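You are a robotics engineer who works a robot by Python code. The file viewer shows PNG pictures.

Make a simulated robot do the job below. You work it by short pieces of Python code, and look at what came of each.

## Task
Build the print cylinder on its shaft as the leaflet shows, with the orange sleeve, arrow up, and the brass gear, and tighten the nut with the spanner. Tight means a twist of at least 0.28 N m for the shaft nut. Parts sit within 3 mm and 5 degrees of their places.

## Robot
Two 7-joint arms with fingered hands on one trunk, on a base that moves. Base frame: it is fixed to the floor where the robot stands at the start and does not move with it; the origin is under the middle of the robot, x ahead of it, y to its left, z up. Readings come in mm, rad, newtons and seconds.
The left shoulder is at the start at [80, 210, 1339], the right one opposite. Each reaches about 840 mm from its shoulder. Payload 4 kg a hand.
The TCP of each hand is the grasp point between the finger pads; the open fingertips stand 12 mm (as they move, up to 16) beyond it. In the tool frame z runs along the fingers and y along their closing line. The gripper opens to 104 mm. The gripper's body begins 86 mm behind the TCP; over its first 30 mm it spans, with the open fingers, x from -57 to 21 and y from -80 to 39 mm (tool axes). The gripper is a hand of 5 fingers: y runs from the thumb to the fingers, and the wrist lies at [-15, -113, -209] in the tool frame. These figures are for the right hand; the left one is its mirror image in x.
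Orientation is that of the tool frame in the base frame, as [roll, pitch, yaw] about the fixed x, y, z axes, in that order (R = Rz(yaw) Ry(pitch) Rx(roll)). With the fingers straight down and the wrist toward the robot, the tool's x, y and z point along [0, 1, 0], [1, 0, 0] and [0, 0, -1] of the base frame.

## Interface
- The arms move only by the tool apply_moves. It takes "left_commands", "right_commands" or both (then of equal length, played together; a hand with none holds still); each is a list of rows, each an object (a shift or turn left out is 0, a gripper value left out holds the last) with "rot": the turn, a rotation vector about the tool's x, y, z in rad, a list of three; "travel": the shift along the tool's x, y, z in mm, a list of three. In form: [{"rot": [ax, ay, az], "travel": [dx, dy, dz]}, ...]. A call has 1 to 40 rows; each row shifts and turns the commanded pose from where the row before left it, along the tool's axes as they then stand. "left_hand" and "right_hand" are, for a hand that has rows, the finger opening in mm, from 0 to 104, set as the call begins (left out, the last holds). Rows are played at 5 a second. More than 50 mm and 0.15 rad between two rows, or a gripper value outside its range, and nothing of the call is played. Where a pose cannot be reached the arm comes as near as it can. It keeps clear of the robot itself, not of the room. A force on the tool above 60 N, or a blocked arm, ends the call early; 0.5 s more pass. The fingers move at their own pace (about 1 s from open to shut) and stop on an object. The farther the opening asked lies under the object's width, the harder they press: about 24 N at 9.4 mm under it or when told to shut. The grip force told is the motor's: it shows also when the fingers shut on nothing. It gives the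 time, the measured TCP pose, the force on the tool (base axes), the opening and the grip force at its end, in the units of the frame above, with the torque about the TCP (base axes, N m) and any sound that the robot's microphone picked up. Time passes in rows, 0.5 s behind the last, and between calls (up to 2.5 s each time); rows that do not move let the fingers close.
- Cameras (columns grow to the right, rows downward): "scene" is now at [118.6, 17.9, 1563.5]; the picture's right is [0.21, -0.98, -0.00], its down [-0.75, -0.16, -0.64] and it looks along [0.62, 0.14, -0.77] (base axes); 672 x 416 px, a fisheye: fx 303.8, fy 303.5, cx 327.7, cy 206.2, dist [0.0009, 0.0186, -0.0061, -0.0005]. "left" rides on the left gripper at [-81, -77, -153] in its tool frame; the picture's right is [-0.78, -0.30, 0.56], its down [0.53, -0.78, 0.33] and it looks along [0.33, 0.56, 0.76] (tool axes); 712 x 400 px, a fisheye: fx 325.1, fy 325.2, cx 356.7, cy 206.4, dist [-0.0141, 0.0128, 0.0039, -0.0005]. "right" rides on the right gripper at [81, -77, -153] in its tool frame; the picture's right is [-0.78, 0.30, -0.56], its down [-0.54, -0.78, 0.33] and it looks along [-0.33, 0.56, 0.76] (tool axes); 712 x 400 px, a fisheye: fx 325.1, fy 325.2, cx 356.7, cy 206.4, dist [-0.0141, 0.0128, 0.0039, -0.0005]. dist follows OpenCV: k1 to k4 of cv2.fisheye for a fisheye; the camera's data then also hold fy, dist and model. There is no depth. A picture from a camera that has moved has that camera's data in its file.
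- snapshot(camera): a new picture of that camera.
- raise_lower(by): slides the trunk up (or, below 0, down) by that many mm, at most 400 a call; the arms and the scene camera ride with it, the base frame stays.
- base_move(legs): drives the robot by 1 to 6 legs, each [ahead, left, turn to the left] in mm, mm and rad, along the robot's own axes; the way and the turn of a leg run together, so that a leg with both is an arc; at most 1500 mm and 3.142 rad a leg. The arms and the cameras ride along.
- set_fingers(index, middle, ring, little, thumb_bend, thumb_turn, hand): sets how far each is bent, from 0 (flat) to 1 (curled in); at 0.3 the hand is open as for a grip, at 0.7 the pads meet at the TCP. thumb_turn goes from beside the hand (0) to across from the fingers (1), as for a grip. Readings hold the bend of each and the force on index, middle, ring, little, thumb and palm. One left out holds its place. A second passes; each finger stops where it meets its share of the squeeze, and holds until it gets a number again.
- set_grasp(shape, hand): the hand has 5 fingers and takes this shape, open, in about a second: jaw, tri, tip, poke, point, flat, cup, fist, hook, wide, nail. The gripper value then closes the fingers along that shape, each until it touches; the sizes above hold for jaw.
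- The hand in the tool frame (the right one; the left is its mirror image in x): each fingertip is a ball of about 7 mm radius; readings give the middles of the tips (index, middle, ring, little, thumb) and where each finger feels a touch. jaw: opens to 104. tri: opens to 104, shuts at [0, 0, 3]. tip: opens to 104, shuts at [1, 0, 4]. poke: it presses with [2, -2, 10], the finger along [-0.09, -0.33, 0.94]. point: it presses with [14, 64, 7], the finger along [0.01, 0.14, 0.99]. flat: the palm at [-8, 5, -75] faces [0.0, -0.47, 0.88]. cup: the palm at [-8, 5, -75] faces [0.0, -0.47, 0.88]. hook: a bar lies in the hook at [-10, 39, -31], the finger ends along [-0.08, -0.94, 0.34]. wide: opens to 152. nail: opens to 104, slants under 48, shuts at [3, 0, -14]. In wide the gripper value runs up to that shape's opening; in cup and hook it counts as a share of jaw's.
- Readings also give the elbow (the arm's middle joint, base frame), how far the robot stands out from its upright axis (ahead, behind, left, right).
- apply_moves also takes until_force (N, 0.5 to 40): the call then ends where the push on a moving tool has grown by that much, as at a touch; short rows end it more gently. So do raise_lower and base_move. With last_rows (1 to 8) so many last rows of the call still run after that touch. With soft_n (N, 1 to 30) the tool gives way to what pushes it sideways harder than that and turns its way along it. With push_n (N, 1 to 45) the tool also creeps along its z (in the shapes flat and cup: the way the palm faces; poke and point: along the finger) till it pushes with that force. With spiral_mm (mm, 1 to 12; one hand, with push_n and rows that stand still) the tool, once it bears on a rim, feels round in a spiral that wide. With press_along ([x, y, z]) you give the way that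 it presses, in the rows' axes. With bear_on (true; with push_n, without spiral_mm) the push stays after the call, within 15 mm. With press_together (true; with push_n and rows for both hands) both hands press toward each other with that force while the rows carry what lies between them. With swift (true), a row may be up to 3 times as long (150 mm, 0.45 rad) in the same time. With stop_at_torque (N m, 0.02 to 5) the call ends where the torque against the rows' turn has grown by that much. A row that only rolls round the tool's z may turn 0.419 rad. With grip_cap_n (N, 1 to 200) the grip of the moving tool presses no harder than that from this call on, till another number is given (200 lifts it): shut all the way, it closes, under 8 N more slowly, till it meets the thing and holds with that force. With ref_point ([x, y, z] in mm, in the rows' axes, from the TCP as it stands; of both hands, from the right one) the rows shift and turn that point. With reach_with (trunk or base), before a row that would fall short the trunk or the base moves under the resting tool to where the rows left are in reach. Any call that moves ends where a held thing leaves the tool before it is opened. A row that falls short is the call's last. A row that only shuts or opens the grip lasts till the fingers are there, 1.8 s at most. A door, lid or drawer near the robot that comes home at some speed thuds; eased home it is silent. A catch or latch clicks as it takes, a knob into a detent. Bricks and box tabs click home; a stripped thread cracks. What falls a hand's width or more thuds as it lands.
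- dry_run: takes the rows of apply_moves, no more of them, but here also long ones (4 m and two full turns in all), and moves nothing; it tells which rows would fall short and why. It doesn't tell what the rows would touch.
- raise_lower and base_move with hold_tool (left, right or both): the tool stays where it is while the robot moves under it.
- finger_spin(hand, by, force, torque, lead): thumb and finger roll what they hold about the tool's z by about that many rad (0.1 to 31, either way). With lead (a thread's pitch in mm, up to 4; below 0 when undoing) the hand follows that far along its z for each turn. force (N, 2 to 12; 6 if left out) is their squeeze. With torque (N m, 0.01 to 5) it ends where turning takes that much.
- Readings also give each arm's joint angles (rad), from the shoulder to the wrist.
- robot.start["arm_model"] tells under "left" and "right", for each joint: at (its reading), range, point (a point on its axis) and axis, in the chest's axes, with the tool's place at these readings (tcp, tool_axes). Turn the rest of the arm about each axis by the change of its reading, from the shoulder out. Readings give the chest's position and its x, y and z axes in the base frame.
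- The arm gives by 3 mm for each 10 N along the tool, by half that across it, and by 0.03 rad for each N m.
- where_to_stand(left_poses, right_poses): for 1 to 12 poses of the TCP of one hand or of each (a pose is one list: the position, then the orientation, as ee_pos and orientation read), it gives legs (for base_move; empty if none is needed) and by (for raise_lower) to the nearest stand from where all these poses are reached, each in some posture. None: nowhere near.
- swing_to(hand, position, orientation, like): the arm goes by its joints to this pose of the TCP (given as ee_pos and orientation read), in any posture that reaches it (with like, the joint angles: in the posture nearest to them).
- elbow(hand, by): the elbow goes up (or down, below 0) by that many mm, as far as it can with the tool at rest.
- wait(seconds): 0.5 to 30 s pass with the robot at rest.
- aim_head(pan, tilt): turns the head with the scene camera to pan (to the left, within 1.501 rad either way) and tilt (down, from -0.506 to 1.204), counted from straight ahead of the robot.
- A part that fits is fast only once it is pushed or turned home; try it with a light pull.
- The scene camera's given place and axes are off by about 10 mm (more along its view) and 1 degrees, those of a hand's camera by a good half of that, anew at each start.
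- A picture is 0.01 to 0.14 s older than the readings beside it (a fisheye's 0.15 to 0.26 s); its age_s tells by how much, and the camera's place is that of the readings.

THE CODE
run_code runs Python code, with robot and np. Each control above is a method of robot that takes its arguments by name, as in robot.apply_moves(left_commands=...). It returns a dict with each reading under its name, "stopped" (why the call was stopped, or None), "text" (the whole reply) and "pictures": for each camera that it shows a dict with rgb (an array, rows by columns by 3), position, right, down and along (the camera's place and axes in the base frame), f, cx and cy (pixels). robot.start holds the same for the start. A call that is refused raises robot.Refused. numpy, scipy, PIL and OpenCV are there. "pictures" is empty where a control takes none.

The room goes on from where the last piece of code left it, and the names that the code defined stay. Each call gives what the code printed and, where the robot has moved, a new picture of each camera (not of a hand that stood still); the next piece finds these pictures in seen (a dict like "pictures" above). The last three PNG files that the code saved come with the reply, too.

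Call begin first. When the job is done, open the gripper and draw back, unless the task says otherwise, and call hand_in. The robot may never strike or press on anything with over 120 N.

Request:
begin()

```text
The code runs in /workdir/runs/start0.
time_s: 0.0
left_ee_pos: [479.2, 179.1, 1147.1]
left_orientation: [-3.138, 0.0, 1.571]
left_ft_force: [0.8, 0.5, 0.4]
left_wrist_torque: [-0.02, 0.0, 0.0]
left_finger_gap: 103.5
left_finger_force: 0.1
left_shape: jaw
left_bend: [0.3, 0.3, 0.3, 0.3, 0.3, 0.97]
left_finger forces: [0.0, 0.0, 0.0, 0.0, 0.1, 0.1]
left_fingertips: [[-6.0, 57.9, 2.4], [11.6, 58.9, 3.8], [28.1, 59.7, 0.7], [43.0, 56.5, -18.8], [0.4, -59.0, 1.5]]
left_joint angles: [-0.051, 0.621, -0.005, 2.032, -0.035, -2.005, 0.031]
left_elbow: [236.6, 201.5, 1083.1]
right_ee_pos: [532.7, -230.3, 1232.7]
right_orientation: [-3.139, -0.001, 1.571]
right_ft_force: [-0.8, -0.6, -0.9]
right_wrist_torque: [0.04, -0.01, 0.01]
right_finger_gap: 103.7
right_finger_force: 0.1
right_shape: jaw
right_bend: [0.3, 0.3, 0.3, 0.3, 0.3, 0.97]
right_finger forces: [0.0, 0.0, 0.1, 0.0, 0.0, 0.0]
right_fingertips: [[5.7, 57.9, 2.6], [-10.8, 58.8, 4.1], [-28.7, 59.4, -0.1], [-43.0, 57.4, -18.7], [0.3, -59.3, 1.9]]
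right_joint angles: [0.457, 1.063, -0.445, 1.752, 0.494, -2.012, 0.29]
right_elbow: [303.3, -327.3, 1178.8]
trunk travel left (down, up): [-714.0, 126.0]
robot x, y, heading: [0.8, -2.9, -0.001]
stands out: [609.0, 270.0, 277.0, 396.0]
chest position: [4.2, 0.5, 1338.0]
chest axes: [[1.0, 0.0, -0.0028], [0.0, 1.0, 0.0004], [0.0028, -0.0004, 1.0]]
head pan, tilt: [0.215, 0.88]
at 0 s; pictures: scene, right, left
```

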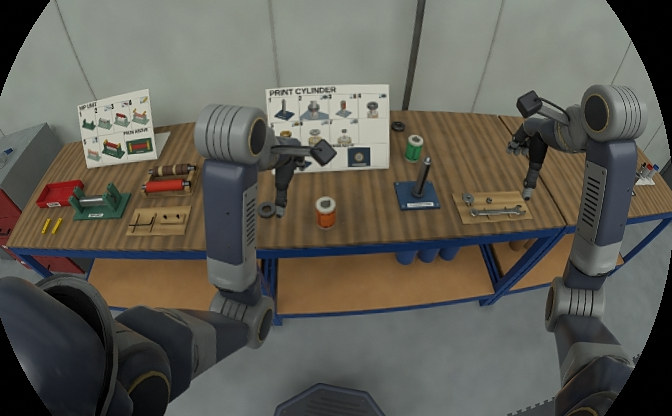

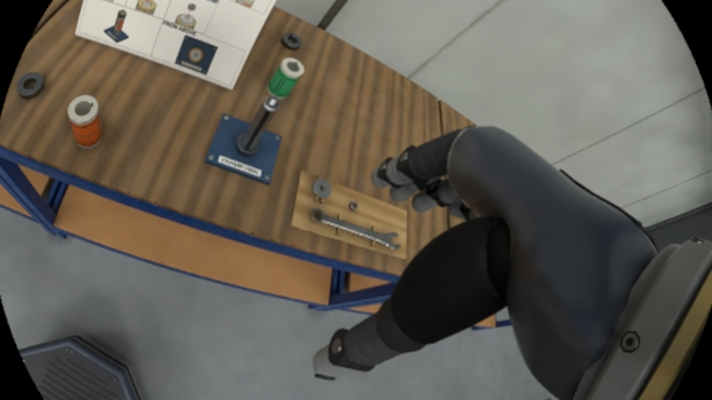

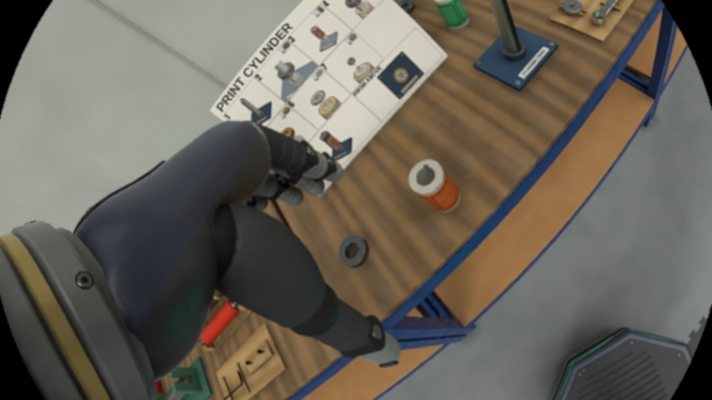

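```python
import numpy as np, cv2, os
from PIL import Image
from scipy.spatial.transform import Rotation as Rot
print(robot.start.keys())
for k,v in robot.start['pictures'].items():
    print(k,{a:(b if a!='rgb' else b.shape) for a,b in v.items()})
print(robot.start['arm_model'])
print(os.listdir('.'))
def crop(p,box,s=4,name='c.png'):
    im=Image.fromarray(p['rgb']).crop(box)
    im=im.resize((int(im.width*s),int(im.height*s)),Image.LANCZOS); im.save(name)
P=robot.start['pictures']
crop(P['scene'],(240,70,560,250),4,'a.png')
crop(P['left'],(190,0,470,220),4,'b.png')
```

```text
dict_keys(['stopped', 'text', 'time_s', 'left_ee_pos', 'left_orientation', 'left_ft_force', 'left_wrist_torque', 'left_finger_gap', 'left_finger_force', 'left_shape', 'left_bend', 'left_finger forces', 'left_fingertips', 'left_joint angles', 'left_elbow', 'right_ee_pos', 'right_orientation', 'right_ft_force', 'right_wrist_torque', 'right_finger_gap', 'right_finger_force', 'right_shape', 'right_bend', 'right_finger forces', 'right_fingertips', 'right_joint angles', 'right_elbow', 'trunk travel left (down, up)', 'robot x, y, heading', 'stands out', 'chest position', 'chest axes', 'head pan, tilt', 'pictures', 'arm_model'])
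scene {'position': array([ 118.6,   17.9, 1563.5]), 'right': array([ 2.136e-01, -9.769e-01, -9.000e-04]), 'down': array([-0.7541, -0.1643, -0.6359]), 'along': array([ 0.6211,  0.1366, -0.7718]), 'f': 303.8, 'cx': 327.7, 'cy': 206.2, 'fy': 303.5, 'dist': array([ 0.0009,  0.0186, -0.0061, -0.0005]), 'model': 'fisheye', 'age_s': 0.208, 'rgb': (416, 672, 3)}
right {'position': array([ 456.7, -149.8, 1384.8]), 'right': array([ 0.2978, -0.7759,  0.5562]), 'down': array([-0.7767, -0.5356, -0.3315]), 'along': array([ 0.5551, -0.3332, -0.7621]), 'f': 325.1, 'cx': 356.7, 'cy': 206.4, 'fy': 325.2, 'dist': array([-0.0141,  0.0128,  0.0039, -0.0005]), 'model': 'fisheye', 'age_s': 0.206, 'rgb': (400, 712, 3)}
left {'position': array([ 402.2,   97.3, 1300.8]), 'right': array([-0.2969, -0.7757, -0.5568]), 'down': array([-0.7772,  0.5351, -0.331 ]), 'along': array([ 0.5548,  0.3345, -0.7618]), 'f': 325.1, 'cx': 356.7, 'cy': 206.4, 'fy': 325.2, 'dist': array([-0.0141,  0.0128,  0.0039, -0.0005]), 'model': 'fisheye', 'age_s': 0.225, 'rgb': (400, 712, 3)}
{'left': {'at': [-0.05114, 0.62064, -0.00559, 2.03156, -0.03421, -2.00521, 0.03211], 'range': [[-1.8675, 1.8675], [-1.15192, 2.16421], [-2.56563, 2.56563], [0.03491, 2.56563], [-2.86234, 2.86234], [-2.00713, 2.00713], [-3.00197, 3.00197]], 'point': [[76.1, 210.5, 70.2], [76.3, 210.5, 0.2], [128.8, 207.8, -72.8], [235.0, 202.4, -255.0], [262.2, 200.6, -160.8], [357.4, 194.7, 19.5], [399.8, 194.7, -36.2]], 'axis': [[-0.0028, 0.0004, 1.0], [-0.0512, -0.9987, 0.0002], [-0.583, 0.03, 0.8119], [-0.0557, -0.9984, -0.003], [-0.4668, 0.0287, -0.8839], [-0.0255, -0.9995, -0.019], [-0.6054, 0.0003, 0.7959]], 'slides': [False, False, False, False, False, False, False], 'tcp': [471.8, 179.7, -189.2], 'tool_axes': [[0.0, 1.0, -0.0004], [1.0, 0.0, 0.0045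], [0.0045, -0.0004, -1.0]]}, 'right': {'at': [0.45797, 1.06343, -0.44436, 1.75196, 0.49358, -2.01271, 0.29025], 'range': [[-1.8675, 1.8675], [-1.15192, 2.16421], [-2.56563, 2.56563], [0.03491, 2.56563], [-2.86234, 2.86234], [-2.00713, 2.00713], [-3.00197, 3.00197]], 'point': [[76.1, -209.5, 70.4], [76.3, -209.5, 0.4], [147.0, -244.3, -43.1], [300.3, -329.3, -160.5], [324.1, -297.6, -70.8], [411.9, -244.9, 105.6], [454.2, -244.8, 49.9]], 'axis': [[0.0028, -0.0004, -1.0], [-0.4421, -0.897, -0.0009], [0.7853, -0.3866, -0.4835], [-0.2128, -0.902, 0.3755], [0.4304, 0.2585, 0.8648], [0.2281, -0.9582, 0.1729], [0.6053, 0.0005, -0.796]], 'slides': [False, False, False, False, False, False, False], 'tcp': [526.2, -229.8, -103.1], 'tool_axes': [[-0.0002, 1.0, 0.0004], [1.0, 0.0002, 0.0044], [0.0044, 0.0004, -1.0]]}}
['now.json', '.link', '.new', '.mark', '.shown', 'printed.txt', 'pics']
at 0 s; pictures: a.png, b.png
```

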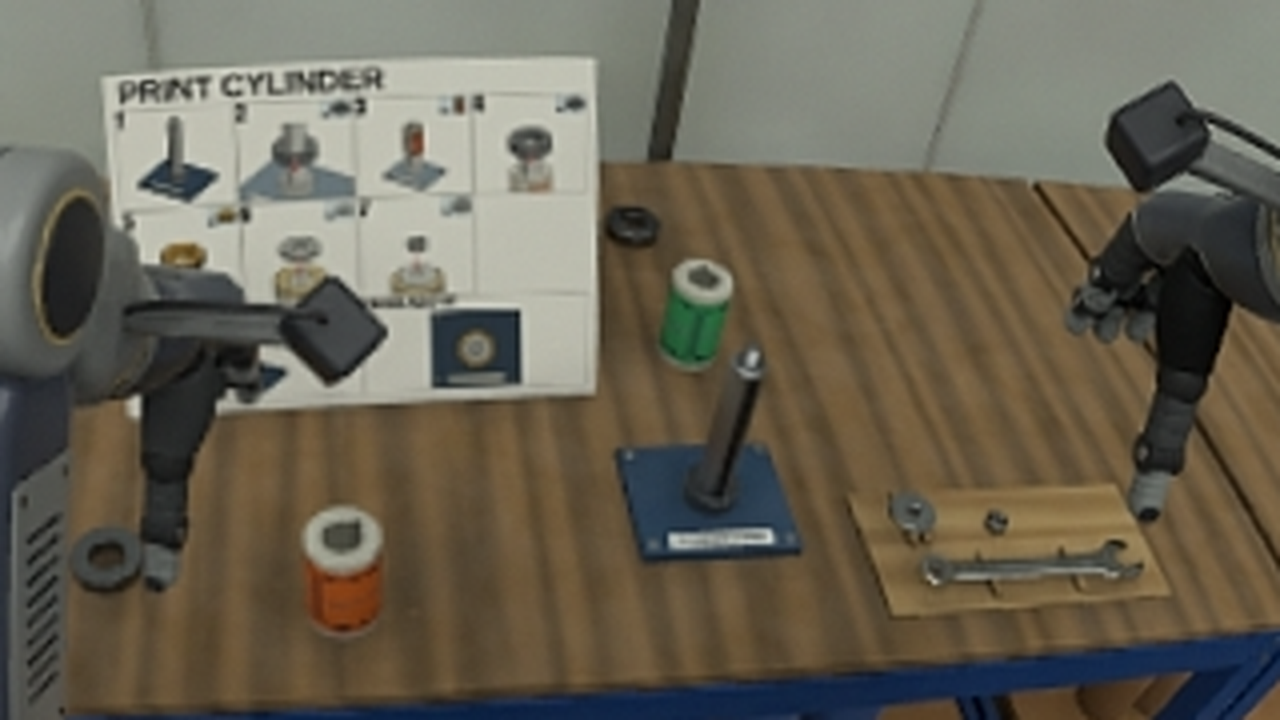

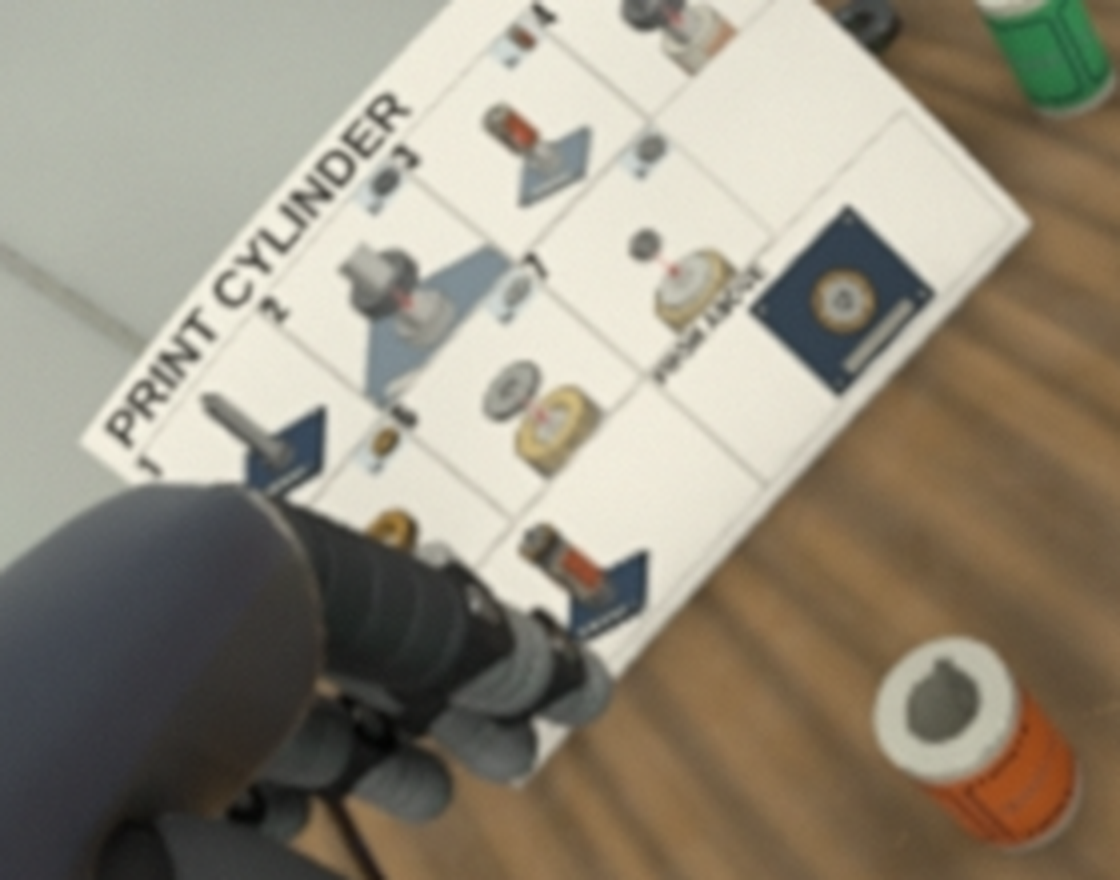

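```python
lib = r'''
import numpy as np, cv2
from PIL import Image, ImageDraw
from scipy.spatial.transform import Rotation as Rot
np.set_printoptions(precision=3, suppress=True, linewidth=150)
def camR(p): return np.array([p['right'],p['down'],p['along']],float).T
def proj(p,X):
    X=np.atleast_2d(np.array(X,float)); c=(X-p['position'])@camR(p)
    r=np.hypot(c[:,0],c[:,1]); th=np.arctan2(r,c[:,2]); k=p['dist']
    td=th*(1+k[0]*th**2+k[1]*th**4+k[2]*th**6+k[3]*th**8)
    s=td/np.maximum(r,1e-9)
    return np.stack([p['f']*c[:,0]*s+p['cx'],p['fy']*c[:,1]*s+p['cy']],1)
def raycam(p,uv):
    uv=np.atleast_2d(np.array(uv,float))
    x=(uv[:,0]-p['cx'])/p['f']; y=(uv[:,1]-p['cy'])/p['fy']; td=np.hypot(x,y); k=p['dist']; th=td.copy()
    for i in range(10):
        th=th-(th*(1+k[0]*th**2+k[1]*th**4+k[2]*th**6+k[3]*th**8)-td)/(1+3*k[0]*th**2+5*k[1]*th**4+7*k[2]*th**6+9*k[3]*th**8)
    s=np.sin(th)/np.maximum(td,1e-9)
    return np.stack([x*s,y*s,np.cos(th)],1)
def ray(p,uv):
    d=raycam(p,uv)@camR(p).T
    return d[0] if len(d)==1 else d
def onz(p,uv,z):
    d=np.atleast_2d(ray(p,uv)); t=(z-p['position'][2])/d[:,2]; o=p['position']+d*t[:,None]
    return o[0] if len(o)==1 else o
def tri(obs):
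    A=np.zeros((3,3)); b=np.zeros(3)
    for p,uv in obs:
        d=ray(p,uv); M=np.eye(3)-np.outer(d,d); A+=M; b+=M@p['position']
    X=np.linalg.solve(A,b)
    return X,[np.round(proj(p,X)[0]-uv,1) for p,uv in obs]
def crop(p,box,s=4,name='c.png',grid=0,pts=None):
    im=Image.fromarray(p['rgb']).crop(box)
    im=im.resize((int(im.width*s),int(im.height*s)),Image.BICUBIC)
    d=ImageDraw.Draw(im)
    if grid:
        for u in range(-(-box[0]//grid)*grid,box[2],grid):
            x=(u-box[0]+.5)*s; d.line([(x,0),(x,8)],fill=(255,255,0)); d.text((x+2,8),str(u),fill=(255,255,0))
        for v in range(-(-box[1]//grid)*grid,box[3],grid):
            y=(v-box[1]+.5)*s; d.line([(0,y),(8,y)],fill=(255,255,0)); d.text((10,y-5),str(v),fill=(255,255,0))
    if pts is not None:
        for q in proj(p,pts):
            x=(q[0]-box[0]+.5)*s; y=(q[1]-box[1]+.5)*s; d.ellipse([x-1.2,y-1.2,x+1.2,y+1.2],fill=(255,0,0))
    if name: im.save(name)
    return im
def planeview(p,o,ex,ey,w,h,s,name='c.png',grid=0):
    # picture of the plane through o (middle), ex to the right, ey down; w,h in mm; s px/mm
    u,v=np.meshgrid((np.arange(int(w*s))+.5)/s-w/2,(np.arange(int(h*s))+.5)/s-h/2)
    X=np.array(o,float)+u.reshape(-1,1)*np.array(ex,float)+v.reshape(-1,1)*np.array(ey,float)
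    q=proj(p,X).reshape(u.shape+(2,)).astype(np.float32)
    im=Image.fromarray(cv2.remap(p['rgb'],q[...,0],q[...,1],cv2.INTER_CUBIC))
    if name: im.save(name)
    return im
def topview(p,c,w,h,s,name='c.png',grid=10,pts=None):
    im=planeview(p,c,[0,-1,0],[-1,0,0],w,h,s,None); d=ImageDraw.Draw(im)
    if grid:
        for y in np.arange(np.ceil((c[1]-w/2)/grid)*grid,c[1]+w/2,grid):
            u=(c[1]+w/2-y)*s; d.line([(u,0),(u,8)],fill=(255,255,0)); d.text((u+2,8),'%d'%y,fill=(255,255,0))
        for x in np.arange(np.ceil((c[0]-h/2)/grid)*grid,c[0]+h/2,grid):
            v=(c[0]+h/2-x)*s; d.line([(0,v),(8,v)],fill=(255,255,0)); d.text((10,v-5),'%d'%x,fill=(255,255,0))
    if pts is not None:
        for q in np.atleast_2d(pts):
            x=(c[1]+w/2-q[1])*s; y=(c[0]+h/2-q[0])*s; d.ellipse([x-1,y-1,x+1,y+1],fill=(255,0,0))
    if name: im.save(name)
    return im
def lookview(p,X,fov,n=700,up=(0,0,1),name='c.png'):
    a=np.array(X,float)-p['position']; D=np.linalg.norm(a); a/=D
    r=np.cross(a,up); r/=np.linalg.norm(r); dn=np.cross(a,r)
    return planeview(p,X,r,dn,fov,fov,n/fov,name)
def hcat(ims,name='c.png'):
    W=sum(i.width for i in ims); H=max(i.height for i in ims); o=Image.new('RGB',(W,H)); x=0
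    for i in ims: o.paste(i,(x,0)); x+=i.width
    if name: o.save(name)
    return o
def circ(c,r,n=60):
    a=np.linspace(0,2*np.pi,n,endpoint=False); return np.array(c,float)+np.stack([r*np.cos(a),r*np.sin(a),0*a],1)
def RO(o): return Rot.from_euler('xyz',o).as_matrix()
def OR(R): return Rot.from_matrix(R).as_euler('xyz').tolist()
def Rz(a): return Rot.from_euler('z',a,degrees=True).as_matrix()
def Ry(a): return Rot.from_euler('y',a,degrees=True).as_matrix()
def Rx(a): return Rot.from_euler('x',a,degrees=True).as_matrix()
RD=np.array([[0,1,0],[1,0,0],[0,0,-1.]]).T
'''
open('lib.py','w').write(lib); exec(lib)
S,L,Rr=P['scene'],P['left'],P['right']
print('orange top',tri([(S,(325.5,204.5)),(L,(426,176)),(Rr,(83,109))]))
print('ring1',tri([(S,(266,209.5)),(L,(353,250)),(Rr,(30,84))]))
print('ring2',tri([(S,(398,125.5)),(Rr,(291,39))]))
print('green',tri([(S,(415.5,140)),(Rr,(292,67))]))
print('shaft top',tri([(S,(427.5,158)),(Rr,(273,101))]))
print('shaft foot',tri([(S,(418,192)),(Rr,(246,146)),(L,(514,50))]))
print('washer',tri([(S,(468,198)),(Rr,(322,187)),(L,(572,6))]))
print('nut',tri([(S,(489,200)),(Rr,(353,206))]))
print('leaflet BR',tri([(S,(389,168.5)),(Rr,(233,87)),(L,(447,56))]))
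print('leaflet TL',tri([(S,(265.5,89)),(L,(210,110))]))
```

```text
orange top (array([653.989, 145.985, 911.525]), [array([-1.4, -1.9]), array([4. , 1.7]), array([0.9, 0.1])])
ring1 (array([657.708, 335.894, 835.518]), [array([-0.4, -2. ]), array([2.7, 3. ]), array([ 0.9, -0.2])])
ring2 (array([1124.799,  -42.428,  885.497]), [array([-0.2, -0.4]), array([-0.1,  0.6])])
green (array([ 968.15 , -100.758,  944.995]), [array([-0.3, -0.7]), array([-0.2,  1.1])])
shaft top (array([ 794.956, -122.039, 1016.499]), [array([-0.4, -0.9]), array([-0. ,  1.7])])
shaft foot (array([ 820.92 , -123.047,  844.882]), [array([-2.7, -0.8]), array([2.2, 0.1]), array([ 3.4, -0. ])])
washer (array([ 848.563, -307.005,  832.28 ]), [array([-2.5, -1.1]), array([2.5, 2.1]), array([1.4, 0.2])])
nut (array([ 832.726, -378.33 ,  857.62 ]), [array([-1.8, -1. ]), array([1.8, 2.8])])
leaflet BR (array([931.107, -18.844, 831.244]), [array([-2.4, -1.8]), array([0.8, 2.4]), array([ 2.2, -0.8])])
leaflet TL (array([ 948.183,  409.079, 1087.706]), [array([ 0.1, -0.4]), array([0.4, 0.5])])
at 0 s; pictures: none, as the robot has not moved
```

```python
r=robot.aim_head(pan=-0.6,tilt=0.7); print(r['text'])
p1=robot.snapshot(camera='scene')['pictures']['scene']
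r=robot.aim_head(pan=0.75,tilt=0.7)
p2=robot.snapshot(camera='scene')['pictures']['scene']
crop(p1,(0,0,672,416),2,'a.png');crop(p2,(0,0,672,416),2,'b.png')
```

```text
time_s: 1.5
left_ee_pos: [479.4, 178.9, 1147.1]
left_orientation: [-3.138, 0.0, 1.571]
left_ft_force: [-0.6, -0.2, 0.8]
left_wrist_torque: [0.01, 0.01, -0.08]
left_finger_gap: 103.5
left_finger_force: 0.0
left_shape: jaw
left_bend: [0.3, 0.3, 0.3, 0.3, 0.3, 0.97]
left_finger forces: [0.0, 0.0, 0.0, 0.0, 0.0, 0.1]
left_fingertips: [[-6.0, 57.9, 2.4], [11.6, 58.9, 3.8], [28.1, 59.7, 0.7], [43.0, 56.5, -18.8], [0.4, -59.0, 1.5]]
left_joint angles: [-0.052, 0.621, -0.005, 2.03, -0.035, -2.005, 0.033]
left_elbow: [236.6, 201.5, 1083.1]
right_ee_pos: [532.9, -230.0, 1232.9]
right_orientation: [-3.139, -0.001, 1.571]
right_ft_force: [0.0, -0.4, 0.3]
right_wrist_torque: [0.0, -0.02, 0.0]
right_finger_gap: 103.7
right_finger_force: 0.0
right_shape: jaw
right_bend: [0.3, 0.3, 0.3, 0.3, 0.3, 0.97]
right_finger forces: [0.0, 0.0, 0.1, 0.0, 0.1, 0.0]
right_fingertips: [[5.7, 57.9, 2.6], [-10.8, 58.8, 4.1], [-28.7, 59.4, -0.1], [-43.0, 57.4, -18.7], [0.3, -59.3, 1.9]]
right_joint angles: [0.457, 1.065, -0.443, 1.751, 0.494, -2.014, 0.291]
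right_elbow: [302.0, -329.9, 1177.9]
trunk travel left (down, up): [-714.0, 126.0]
robot x, y, heading: [0.8, -2.9, -0.001]
stands out: [609.0, 270.0, 277.0, 396.0]
chest position: [4.2, 0.5, 1338.0]
chest axes: [[1.0, 0.0, -0.0027], [0.0, 1.0, 0.0004], [0.0027, -0.0004, 1.0]]
head pan, tilt: [-0.597, 0.7]
at 3 s; pictures: scene, a.png, b.png
```

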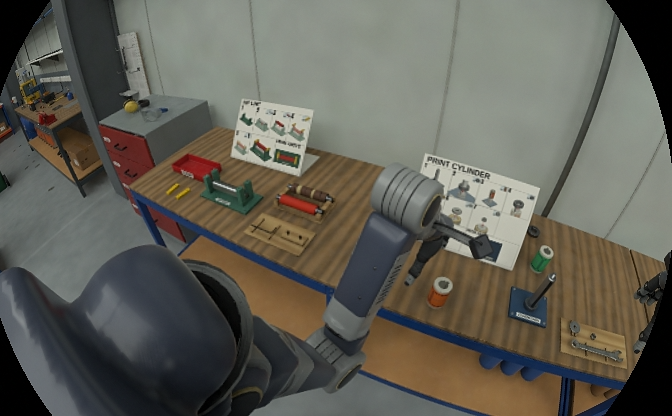

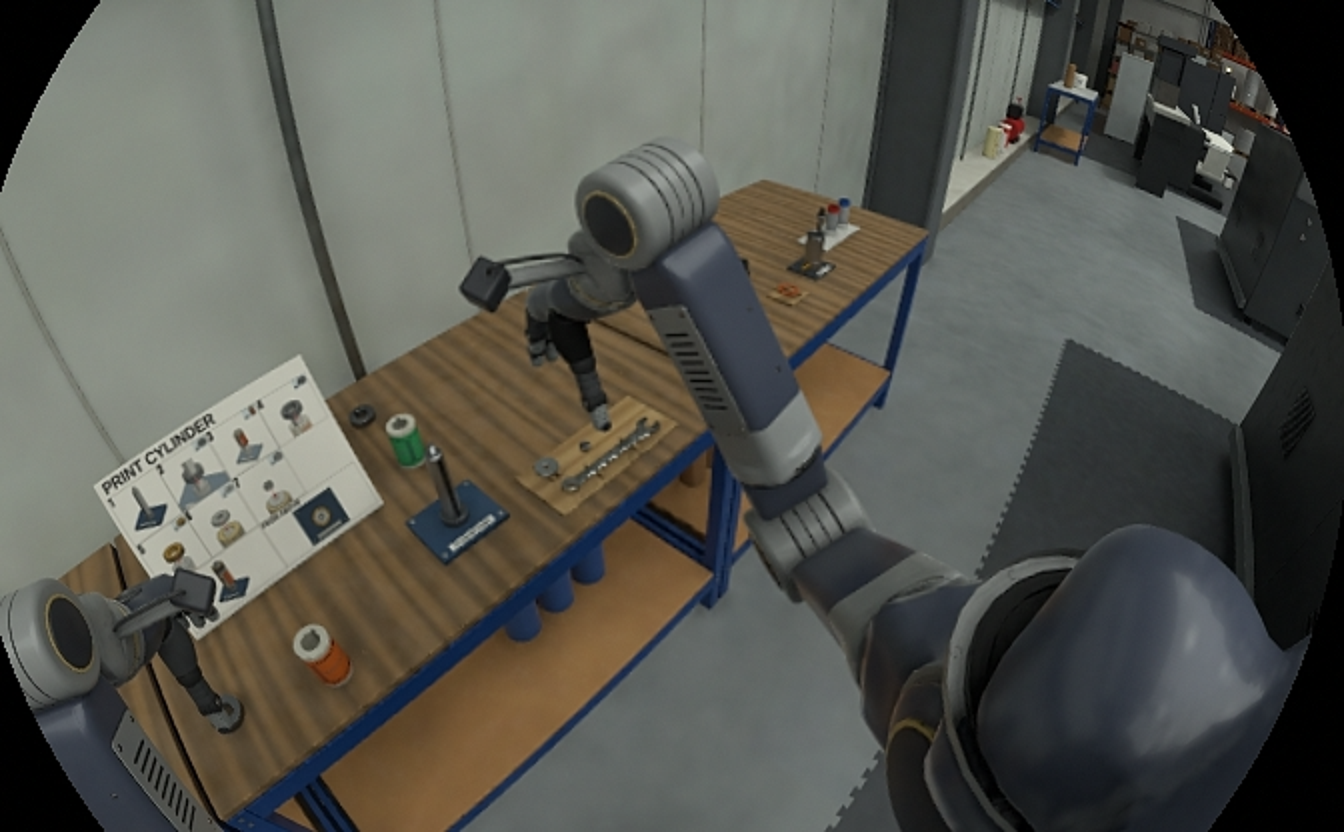

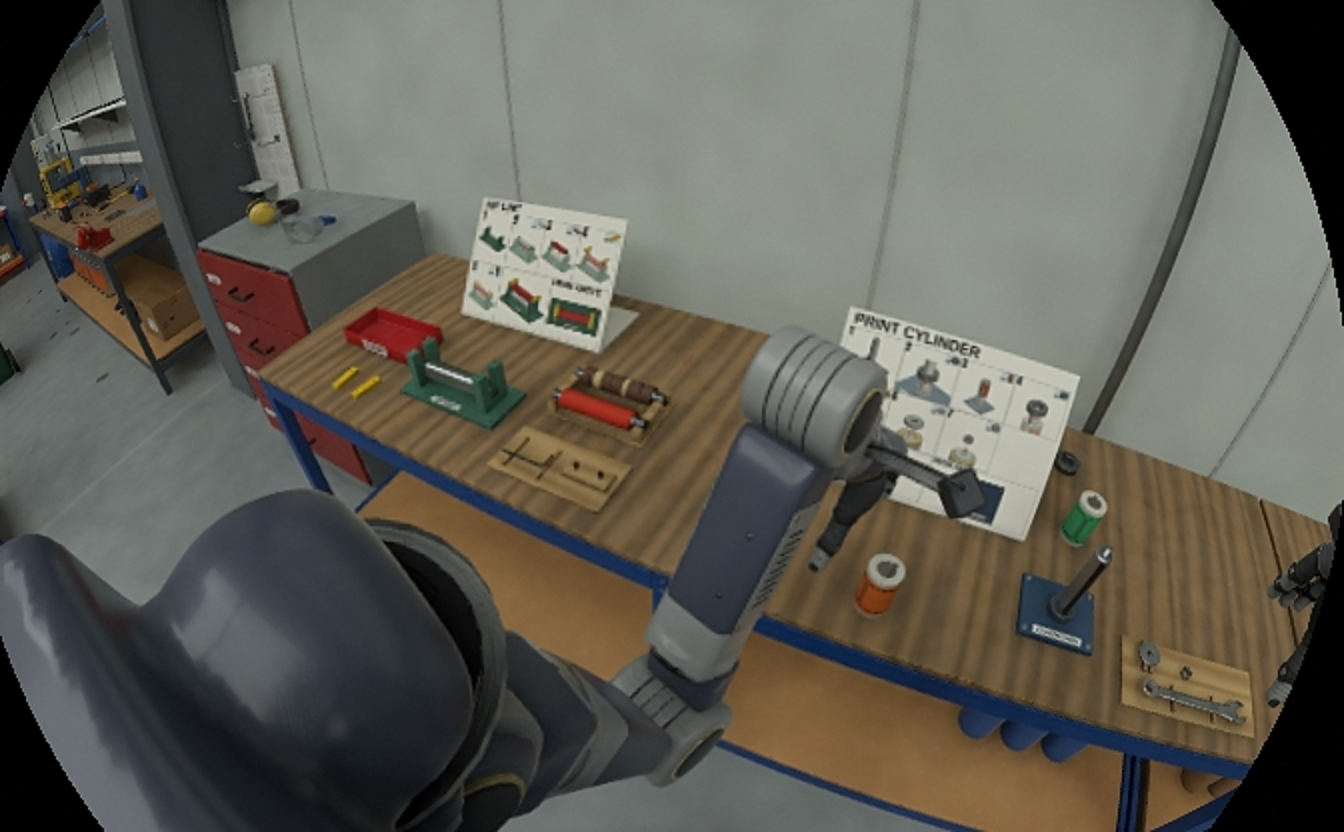

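```python
lib2 = r'''
st={}
def upd(r):
    for k,v in r.items():
        if k not in ('pictures',): st[k]=v
    return r
def pose(h): return np.array(st[h+'_ee_pos'],float), RO(st[h+'_orientation'])
def show(h,r=None):
    r=r or st
    print(h,'t',r['time_s'],'pos',r[h+'_ee_pos'],'ori',r[h+'_orientation'],'F',r[h+'_ft_force'],'T',r[h+'_wrist_torque'],'gap',r[h+'_finger_gap'],'grip',r[h+'_finger_force'],'ff',r[h+'_finger forces'],'| stopped:',r['stopped'])
    ex=[l for l in r['text'].split('\n') if not (l.startswith(('left_','right_','time_s','trunk travel','robot x','stands out','chest ','head pan')))]
    if ex: print('   ',' / '.join(ex))
def rows_between(p0,R0,p1,R1,step=40,astep=0.12,n=None):
    rv=Rot.from_matrix(R0.T@R1).as_rotvec(); d=np.array(p1,float)-p0
    if n is None: n=max(1,int(np.ceil(np.linalg.norm(d)/step)),int(np.ceil(np.linalg.norm(rv)/astep)))
    rows=[]
    for i in range(n):
        Ri=R0@Rot.from_rotvec(rv*i/n).as_matrix()
        rows.append({'rot':(rv/n).tolist(),'travel':(Ri.T@d/n).tolist()})
    return rows
def path_rows(h,wps,step=40,astep=0.12):
    p0,R0=pose(h); rows=[]
    for p1,R1 in wps:
        p1=p0 if p1 is None else np.array(p1,float); R1=R0 if R1 is None else R1
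        rows+=rows_between(p0,R0,p1,R1,step,astep); p0,R0=p1,R1
    return rows
def act(h,rows,gap=None,quiet=False,**kw):
    a={h+'_commands':rows}
    if gap is not None: a[h+'_hand']=float(gap)
    r=upd(robot.apply_moves(**a,**kw))
    if not quiet: show(h,r)
    return r
def move(h,p=None,R=None,step=40,astep=0.12,gap=None,quiet=False,**kw):
    return act(h,path_rows(h,[(p,R)],step,astep),gap,quiet,**kw)
def rel(h,d,step=40,gap=None,quiet=False,**kw):
    p,R=pose(h); return move(h,p+np.array(d,float),None,step,gap=gap,quiet=quiet,**kw)
def still(n=1): return [{'rot':[0,0,0],'travel':[0,0,0]} for i in range(n)]
def dry(h,wps):
    r=robot.dry_run(**{h+'_commands':path_rows(h,wps,150,0.4)}); print(r['text']); return r
def snap(c):
    r=robot.snapshot(camera=c); return r['pictures'][c]
'''
open('lib2.py','w').write(lib2); exec(lib2)
upd(r)
print('edge',onz(S,[(330,248),(450,238),(250,250)],840))
print('base front',tri([(S,(320,384)),(Rr,(70,337)),(L,(625,329))]))
r=robot.aim_head(pan=0.0,tilt=0.8); upd(r)
print(robot.where_to_stand(right_poses=[[810,-122,1100,*OR(RD)],[810,-122,870,*OR(RD)],[830,-380,860,*OR(RD)],[1130,-42,860,*OR(RD)]]))
```

```text
edge [[ 554.584  107.405  840.   ]
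 [ 658.08  -238.74   840.   ]
 [ 496.882  326.518  840.   ]]
base front (array([276.337,  20.727, 551.011]), [array([ 17.6, -14.4]), array([-1.1, 13.5]), array([-17.3,  26.3])])
{'stopped': None, 'text': 'legs: [[300.0, 0.0, 0.0], [0.0, 0.0, 1.047]]\nby: -200.0', 'legs': [[300.0, 0.0, 0.0], [0.0, 0.0, 1.047]], 'by': -200.0, 'pictures': {}}
at 5 s; pictures: scene
```

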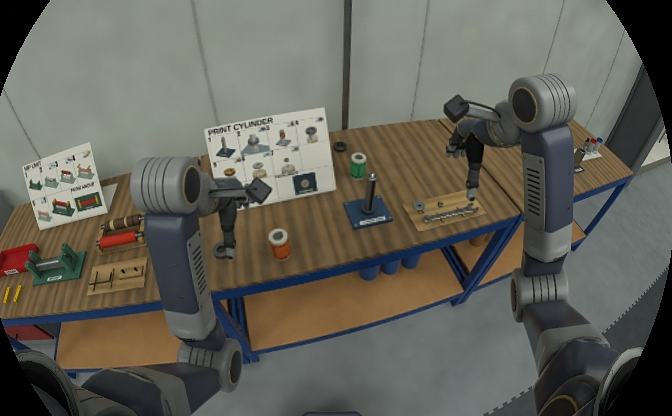

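```python
r=upd(robot.base_move(legs=[[0,0,0.277],[180,0,0]])); print(r['text'])
```

```text
time_s: 8.2
left_ee_pos: [581.6, 353.2, 1146.9]
left_orientation: [-3.139, -0.001, 1.85]
left_ft_force: [0.0, 0.6, -0.4]
left_wrist_torque: [0.02, 0.0, -0.02]
left_finger_gap: 103.5
left_finger_force: 0.1
left_shape: jaw
left_bend: [0.3, 0.3, 0.3, 0.3, 0.3, 0.97]
left_finger forces: [0.0, 0.0, 0.0, 0.0, 0.0, 0.0]
left_fingertips: [[-6.0, 57.9, 2.4], [11.6, 58.9, 3.8], [28.1, 59.7, 0.7], [43.0, 56.5, -18.8], [0.4, -59.0, 1.5]]
left_joint angles: [-0.052, 0.621, -0.005, 2.032, -0.035, -2.007, 0.033]
left_elbow: [342.2, 307.6, 1080.6]
right_ee_pos: [746.0, -23.6, 1232.1]
right_orientation: [-3.138, -0.001, 1.85]
right_ft_force: [-0.5, 0.3, 0.6]
right_wrist_torque: [0.01, 0.02, -0.03]
right_finger_gap: 103.7
right_finger_force: 0.0
right_shape: jaw
right_bend: [0.3, 0.3, 0.3, 0.3, 0.3, 0.97]
right_finger forces: [0.0, 0.0, 0.0, 0.0, 0.1, 0.0]
right_fingertips: [[5.7, 57.9, 2.6], [-10.8, 58.8, 4.1], [-28.7, 59.4, -0.1], [-43.0, 57.4, -18.7], [0.3, -59.3, 1.9]]
right_joint angles: [0.457, 1.065, -0.443, 1.751, 0.494, -2.014, 0.291]
right_elbow: [551.0, -185.9, 1179.5]
trunk travel left (down, up): [-714.0, 126.0]
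robot x, y, heading: [169.6, 52.9, 0.277]
stands out: [610.0, 270.0, 277.0, 396.0]
chest position: [174.5, 49.2, 1339.2]
chest axes: [[0.9613, 0.2755, -0.0034], [-0.2755, 0.9613, 0.0003], [0.0034, 0.0006, 1.0]]
head pan, tilt: [0.0, 0.801]
at 8 s; pictures: scene, right, left
```

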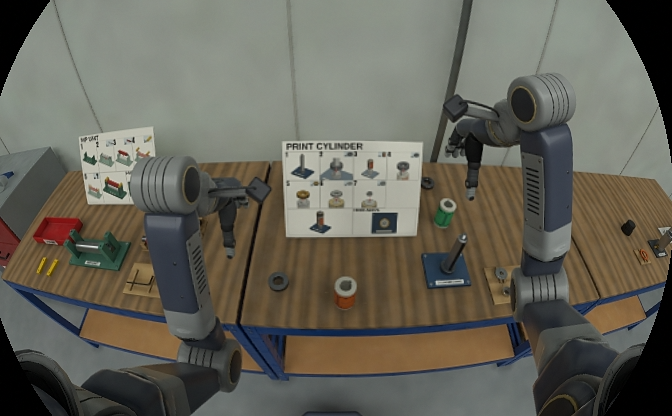

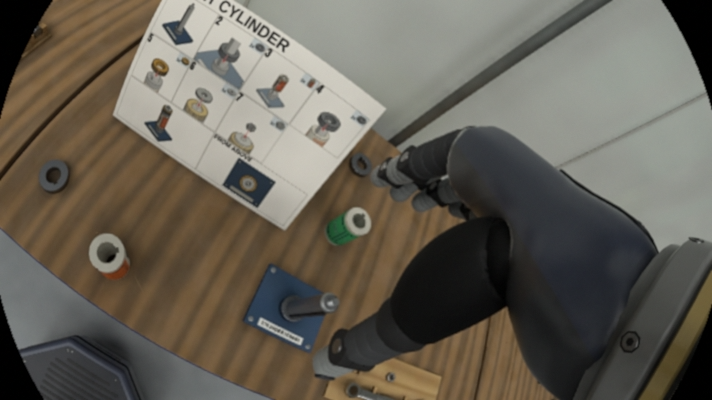

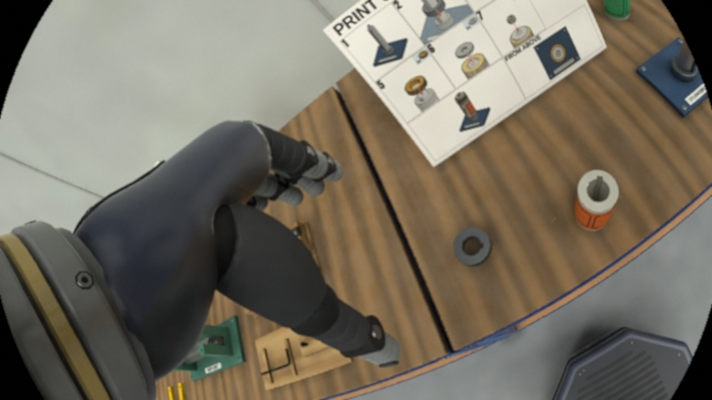

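```python
lib3=r'''
B=Rz(15.87)   # bench frame -> base
def cv(p):
    if p.get('bench'): return p
    q=dict(p)
    for k in ('position','right','down','along'): q[k]=B.T@np.array(p[k],float)
    q['bench']=True
    return q
def upd(r):
    for k,v in r.items():
        if k not in ('pictures',): st[k]=v
    return r
def pose(h,r=None):
    r=r or st
    return B.T@np.array(r[h+'_ee_pos'],float), B.T@RO(r[h+'_orientation'])
def FT(h,r=None):
    r=r or st
    return B.T@np.array(r[h+'_ft_force'],float), B.T@np.array(r[h+'_wrist_torque'],float)
def show(h,r=None):
    r=r or st
    p,R=pose(h,r); F,T=FT(h,r)
    print(h[0],'t',r['time_s'],'pos',p.round(1),'rot',np.degrees(Rot.from_matrix(R@RD.T).as_euler('xyz')).round(1),'F',F.round(1),'T',T.round(2),'gap',r[h+'_finger_gap'],'grip',r[h+'_finger_force'],'ff',r[h+'_finger forces'],'| stop:',r['stopped'])
    ex=[l for l in r['text'].split('\n') if not (l.startswith(('left_','right_','time_s','trunk travel','robot x','stands out','chest ','head pan')))]
    if ex: print('   ',' / '.join(ex))
def snap(c):
    r=robot.snapshot(camera=c); p=cv(r['pictures'][c]); return p
def sn(c): return cv(seen[c])
def P6(p,R): return [*(B@np.array(p,float)).tolist(),*OR(B@R)]
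def swing(h,p,R,like=None):
    q=P6(p,R); kw={} if like is None else {'like':list(like)}
    r=upd(robot.swing_to(hand=h,position=q[:3],orientation=q[3:],**kw)); show(h,r); return r
def basepos():
    x,y,a=st['robot x, y, heading']; q=B.T@np.array([x,y,0.]); return q[0],q[1],np.degrees(a)-15.87
CAM={}
for h in ('left','right'):
    p=robot.start['pictures'][h]; R=RO(robot.start[h+'_orientation']); t=np.array(robot.start[h+'_ee_pos'])
    CAM[h]=(R.T@(p['position']-t), R.T@camR(p))
'''
open('lib3.py','w').write(lib3); exec(lib3)
print(CAM)
S0,L0,R0=cv(S),cv(L),cv(Rr)
S1,L1,R1=sn('scene'),sn('left'),sn('right')
print('BL',tri([(S1,(285.5,237)),(L1,(434,167)),(R1,(113,115))]))
print('BR',tri([(S1,(417,236)),(L1,(607,46)),(R1,(284,230)),(R0,(233,87)),(L0,(447,56))]))
print('TR',tri([(S1,(423,141.5)),(R1,(386,108))]))
print('TL',tri([(S1,(282,141.5)),(L1,(323,29)),(L0,(210,110))]))
print('orange',tri([(L1,(598,187)),(R1,(107,251)),(L0,(426,176)),(R0,(83,109))]))
print('ring1',tri([(L1,(473,245)),(R1,(53,175)),(L0,(353,250)),(R0,(30,84))]))
print('ring2',tri([(R1,(361,164)),(R0,(291,39)),(S1,(427,182))]))
print('green',tri([(R1,(357,221)),(R0,(292,67))]))
print('shaft top',tri([(R1,(331,302)),(R0,(273,101))]))
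print('nut',tri([(R1,(390,377)),(R0,(353,206))]))
print(basepos())
```

```text
{'left': (array([ -81.784,  -77.568, -153.422]), array([[-0.776,  0.535,  0.334],
       [-0.295, -0.776,  0.558],
       [ 0.558,  0.334,  0.76 ]])), 'right': (array([  80.668,  -76.377, -151.822]), array([[-0.775, -0.536, -0.334],
       [ 0.296, -0.776,  0.557],
       [-0.558,  0.333,  0.76 ]]))}
BL (array([892.687, 141.052, 826.429]), [array([-1.8, -1.9]), array([3.2, 1.3]), array([0.8, 1. ])])
BR (array([ 896.414, -271.593,  827.261]), [array([-3.8, -2.2]), array([3. , 0.6]), array([1.9, 1.3]), array([0.6, 1.5]), array([ 0.6, -0. ])])
TR (array([ 947.103, -240.98 , 1150.751]), [array([-1.1, -1.9]), array([-0.6,  4.4])])
TL (array([1032.829,  138.002, 1085.752]), [array([-1.1, -1.1]), array([ 3.9, -0.7]), array([-0.5,  0.9])])
orange (array([679.794, -32.721, 904.267]), [array([2.9, 4.2]), array([2. , 0.4]), array([-1.4,  2.5]), array([ 1.8, -3.4])])
ring1 (array([732.692, 149.547, 832.217]), [array([2.6, 2.6]), array([1.9, 0.2]), array([-0.9,  2.7]), array([ 1.2, -3. ])])
ring2 (array([1120.119, -355.494,  854.805]), [array([0.5, 3.3]), array([ 1.4, -0.8]), array([-2.1, -0.6])])
green (array([ 959.339, -370.905,  900.271]), [array([-0.2,  0. ]), array([ 0.1, -0.1])])
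shaft top (array([ 764.759, -339.588,  983.32 ]), [array([0.2, 0. ]), array([-0.2, -0. ])])
nut (array([ 717.92 , -602.501,  832.269]), [array([-0.4,  0.1]), array([ 0.3, -0.2])])
(np.float64(177.6014339743415), np.float64(4.505624291662384), np.float64(0.0009309251238054372))
at 8 s; pictures: none, as the robot has not moved
```

```python
LB=np.array([893,-65,826.]); LU=np.array([132,0,259.]); LU/=np.linalg.norm(LU); LN=np.array([-LU[2],0,LU[0]])
def campose(h,campos,R): return np.array(campos,float)-R@CAM[h][0]
Rv=Rz(12)@Ry(-15)@RD
tgt=LB+LU*175+np.array([0,100,0]); p=campose('left',tgt+LN*250,Rv); print(p)
hand=np.array([[x,y,z] for x in(-24,58) for y in (-68,74) for z in (11,-129)])
print(((p+hand@Rv.T-LB)@LN).min())
dry('left',[(p,Rv)])
```

```text
[844.849 138.831 967.32 ]
41.723669796816
every row is in reach
left fingertips at the last pose, as now bent (base frame): [[826.0, 385.0, 981.0], [819.0, 401.0, 980.0], [811.0, 416.0, 984.0], [797.0, 426.0, 1002.0], [723.0, 338.0, 951.0]]
at 8 s; pictures: scene
```

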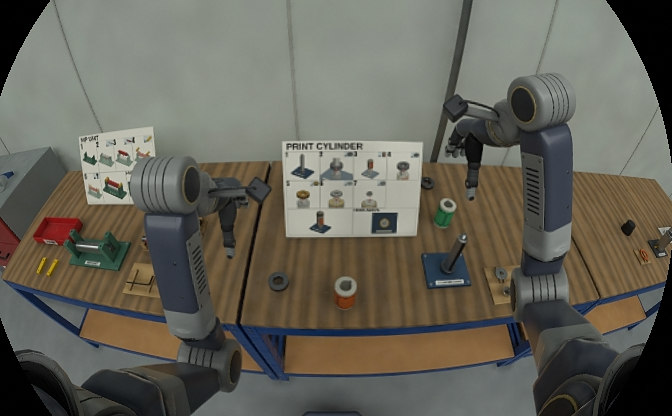

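```python
p[2]+=10
move('left',p,Rv,step=30)
La=snap('left')
planeview(La,LB+LU*150+np.array([0,95,0]),[0,-1,0],-LU,260,290,4,'a.png')
```

```text
l t 11.0 pos [841.2 137.3 977.2] rot [ -0.2 -15.1  12.2] F [-0.1  0.2  0. ] T [ 0.05  0.01 -0.01] gap 103.5 grip 0.0 ff [0.0, 0.1, 0.0, 0.1, 0.1, 0.1] | stop: None
    left joints allow a turn about the tool's z of: [2.094, -1.571]
at 11 s; pictures: scene, left, a.png
```

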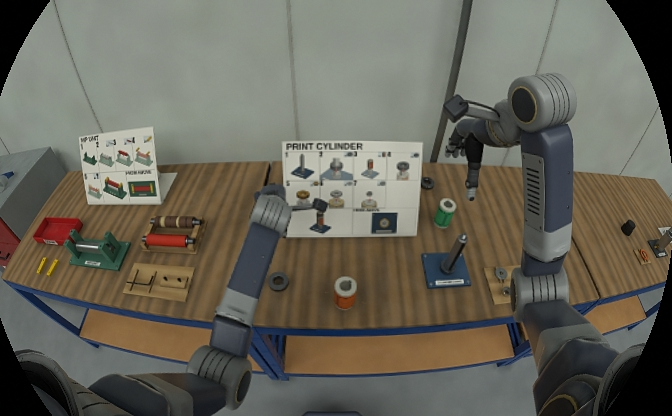

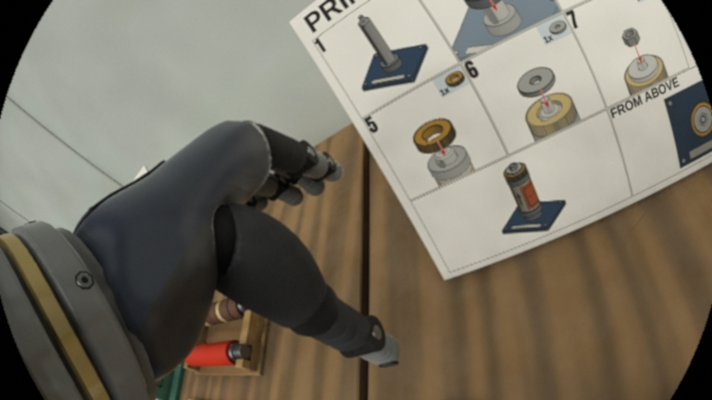

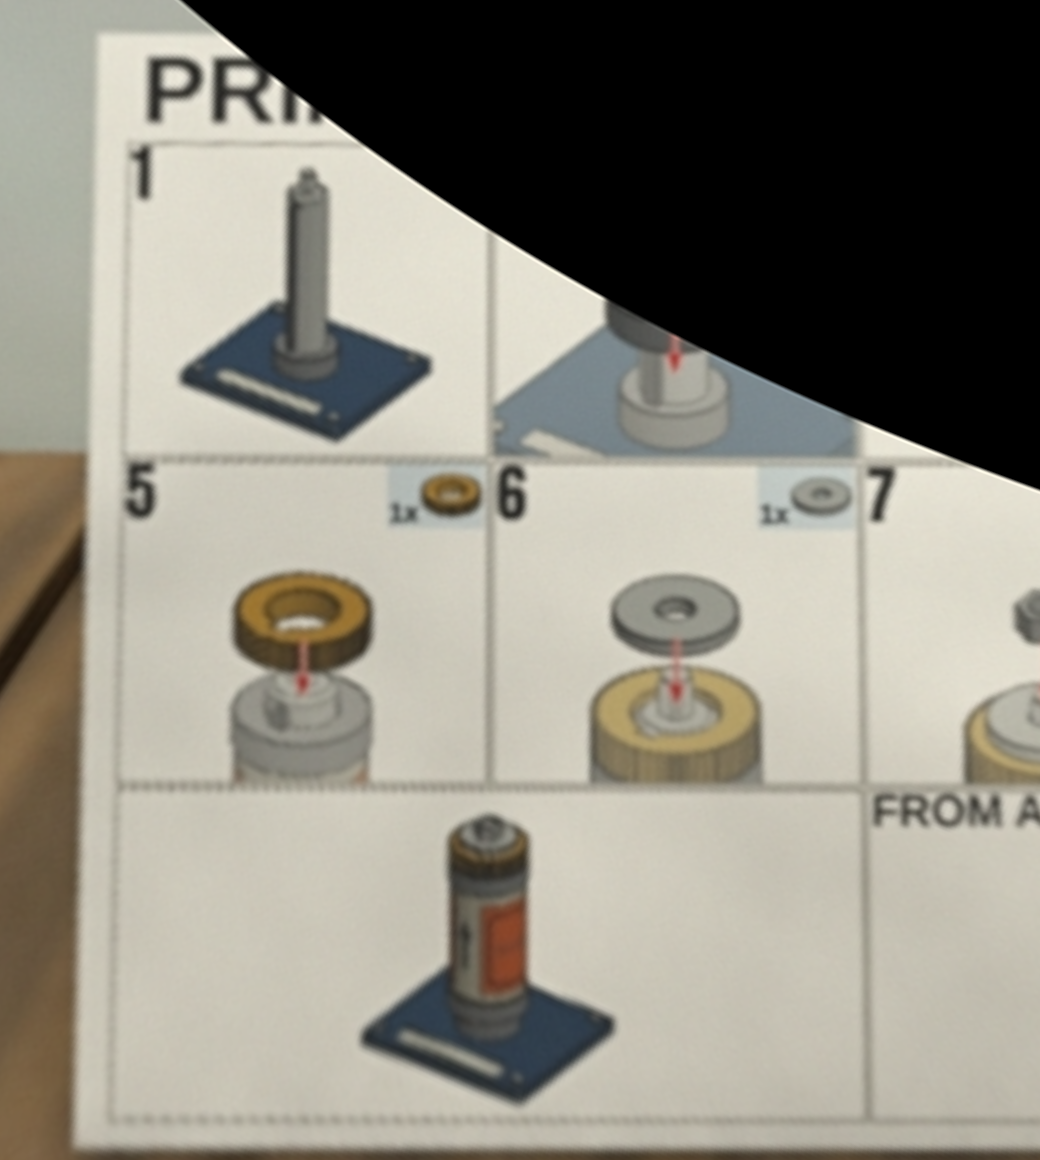

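```python
p2=p+LU*85+np.array([-10,-130,0])
move('left',p2,Rv,step=30)
Lb=snap('left')
planeview(Lb,LB+LU*190+np.array([0,-45,0]),[0,-1,0],-LU,330,200,4.5,'a.png')
```

```text
l t 12.8 pos [ 873.9    7.4 1053.4] rot [  0.2 -15.   11.8] F [ 0.   0.1 -0.3] T [ 0.   -0.02  0.03] gap 103.5 grip 0.0 ff [0.1, 0.1, 0.1, 0.1, 0.1, 0.1] | stop: None
    left joints allow a turn about the tool's z of: [1.745, -0.873]
at 13 s; pictures: scene, left, a.png
```

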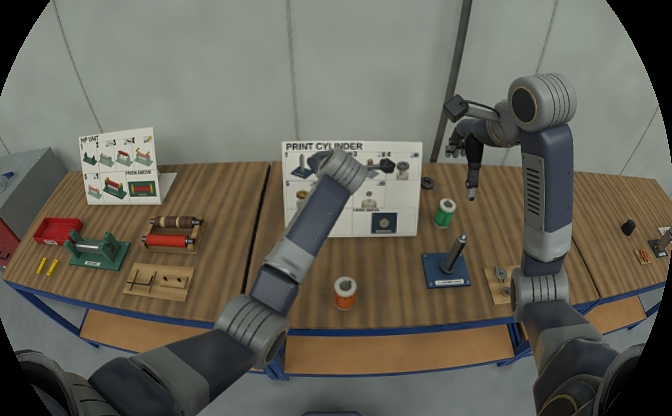

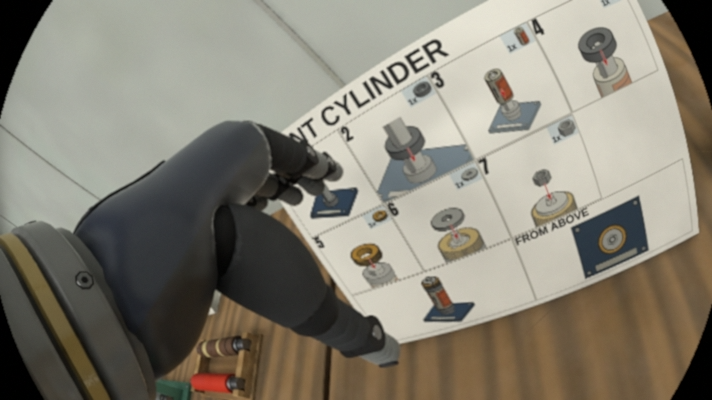

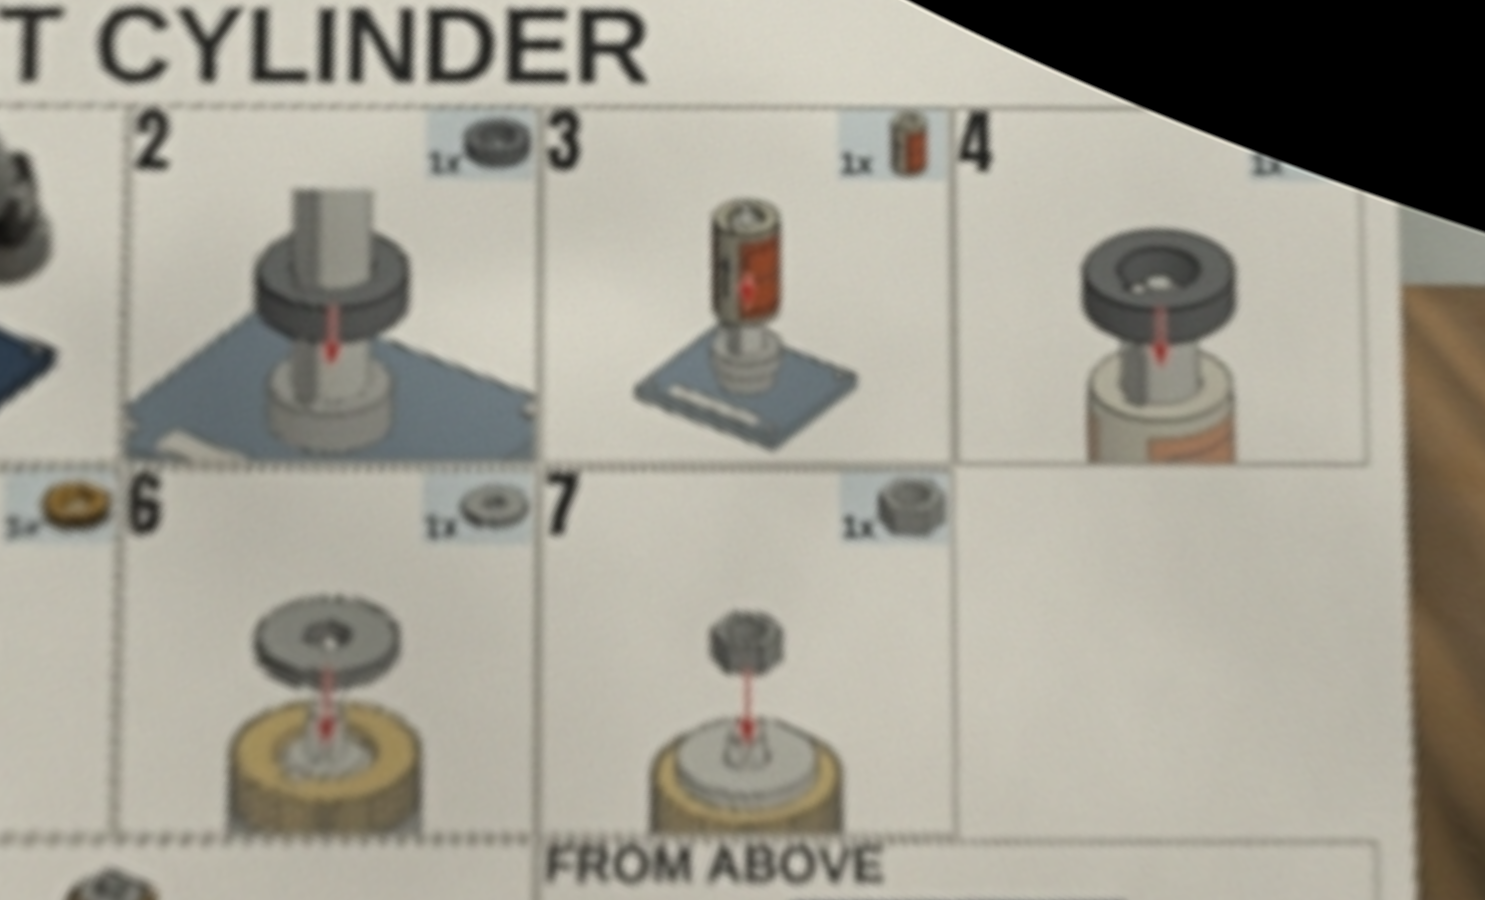

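```python
move('left',[650,230,1180],RD,step=40)
crop(S1,(380,130,672,330),4.5,'a.png')
crop(R1,(300,120,420,260),8,'b.png')
```

```text
l t 15.5 pos [ 652.   232.9 1179.7] rot [-0.1 -0.1  0. ] F [ 0.2  0.1 -0.2] T [-0.    0.02 -0.02] gap 103.5 grip 0.0 ff [0.0, 0.0, 0.0, 0.0, 0.0, 0.1] | stop: None
    left joints allow a turn about the tool's z of: [2.269, -3.142]
at 15 s; pictures: scene, left, a.png, b.png
```

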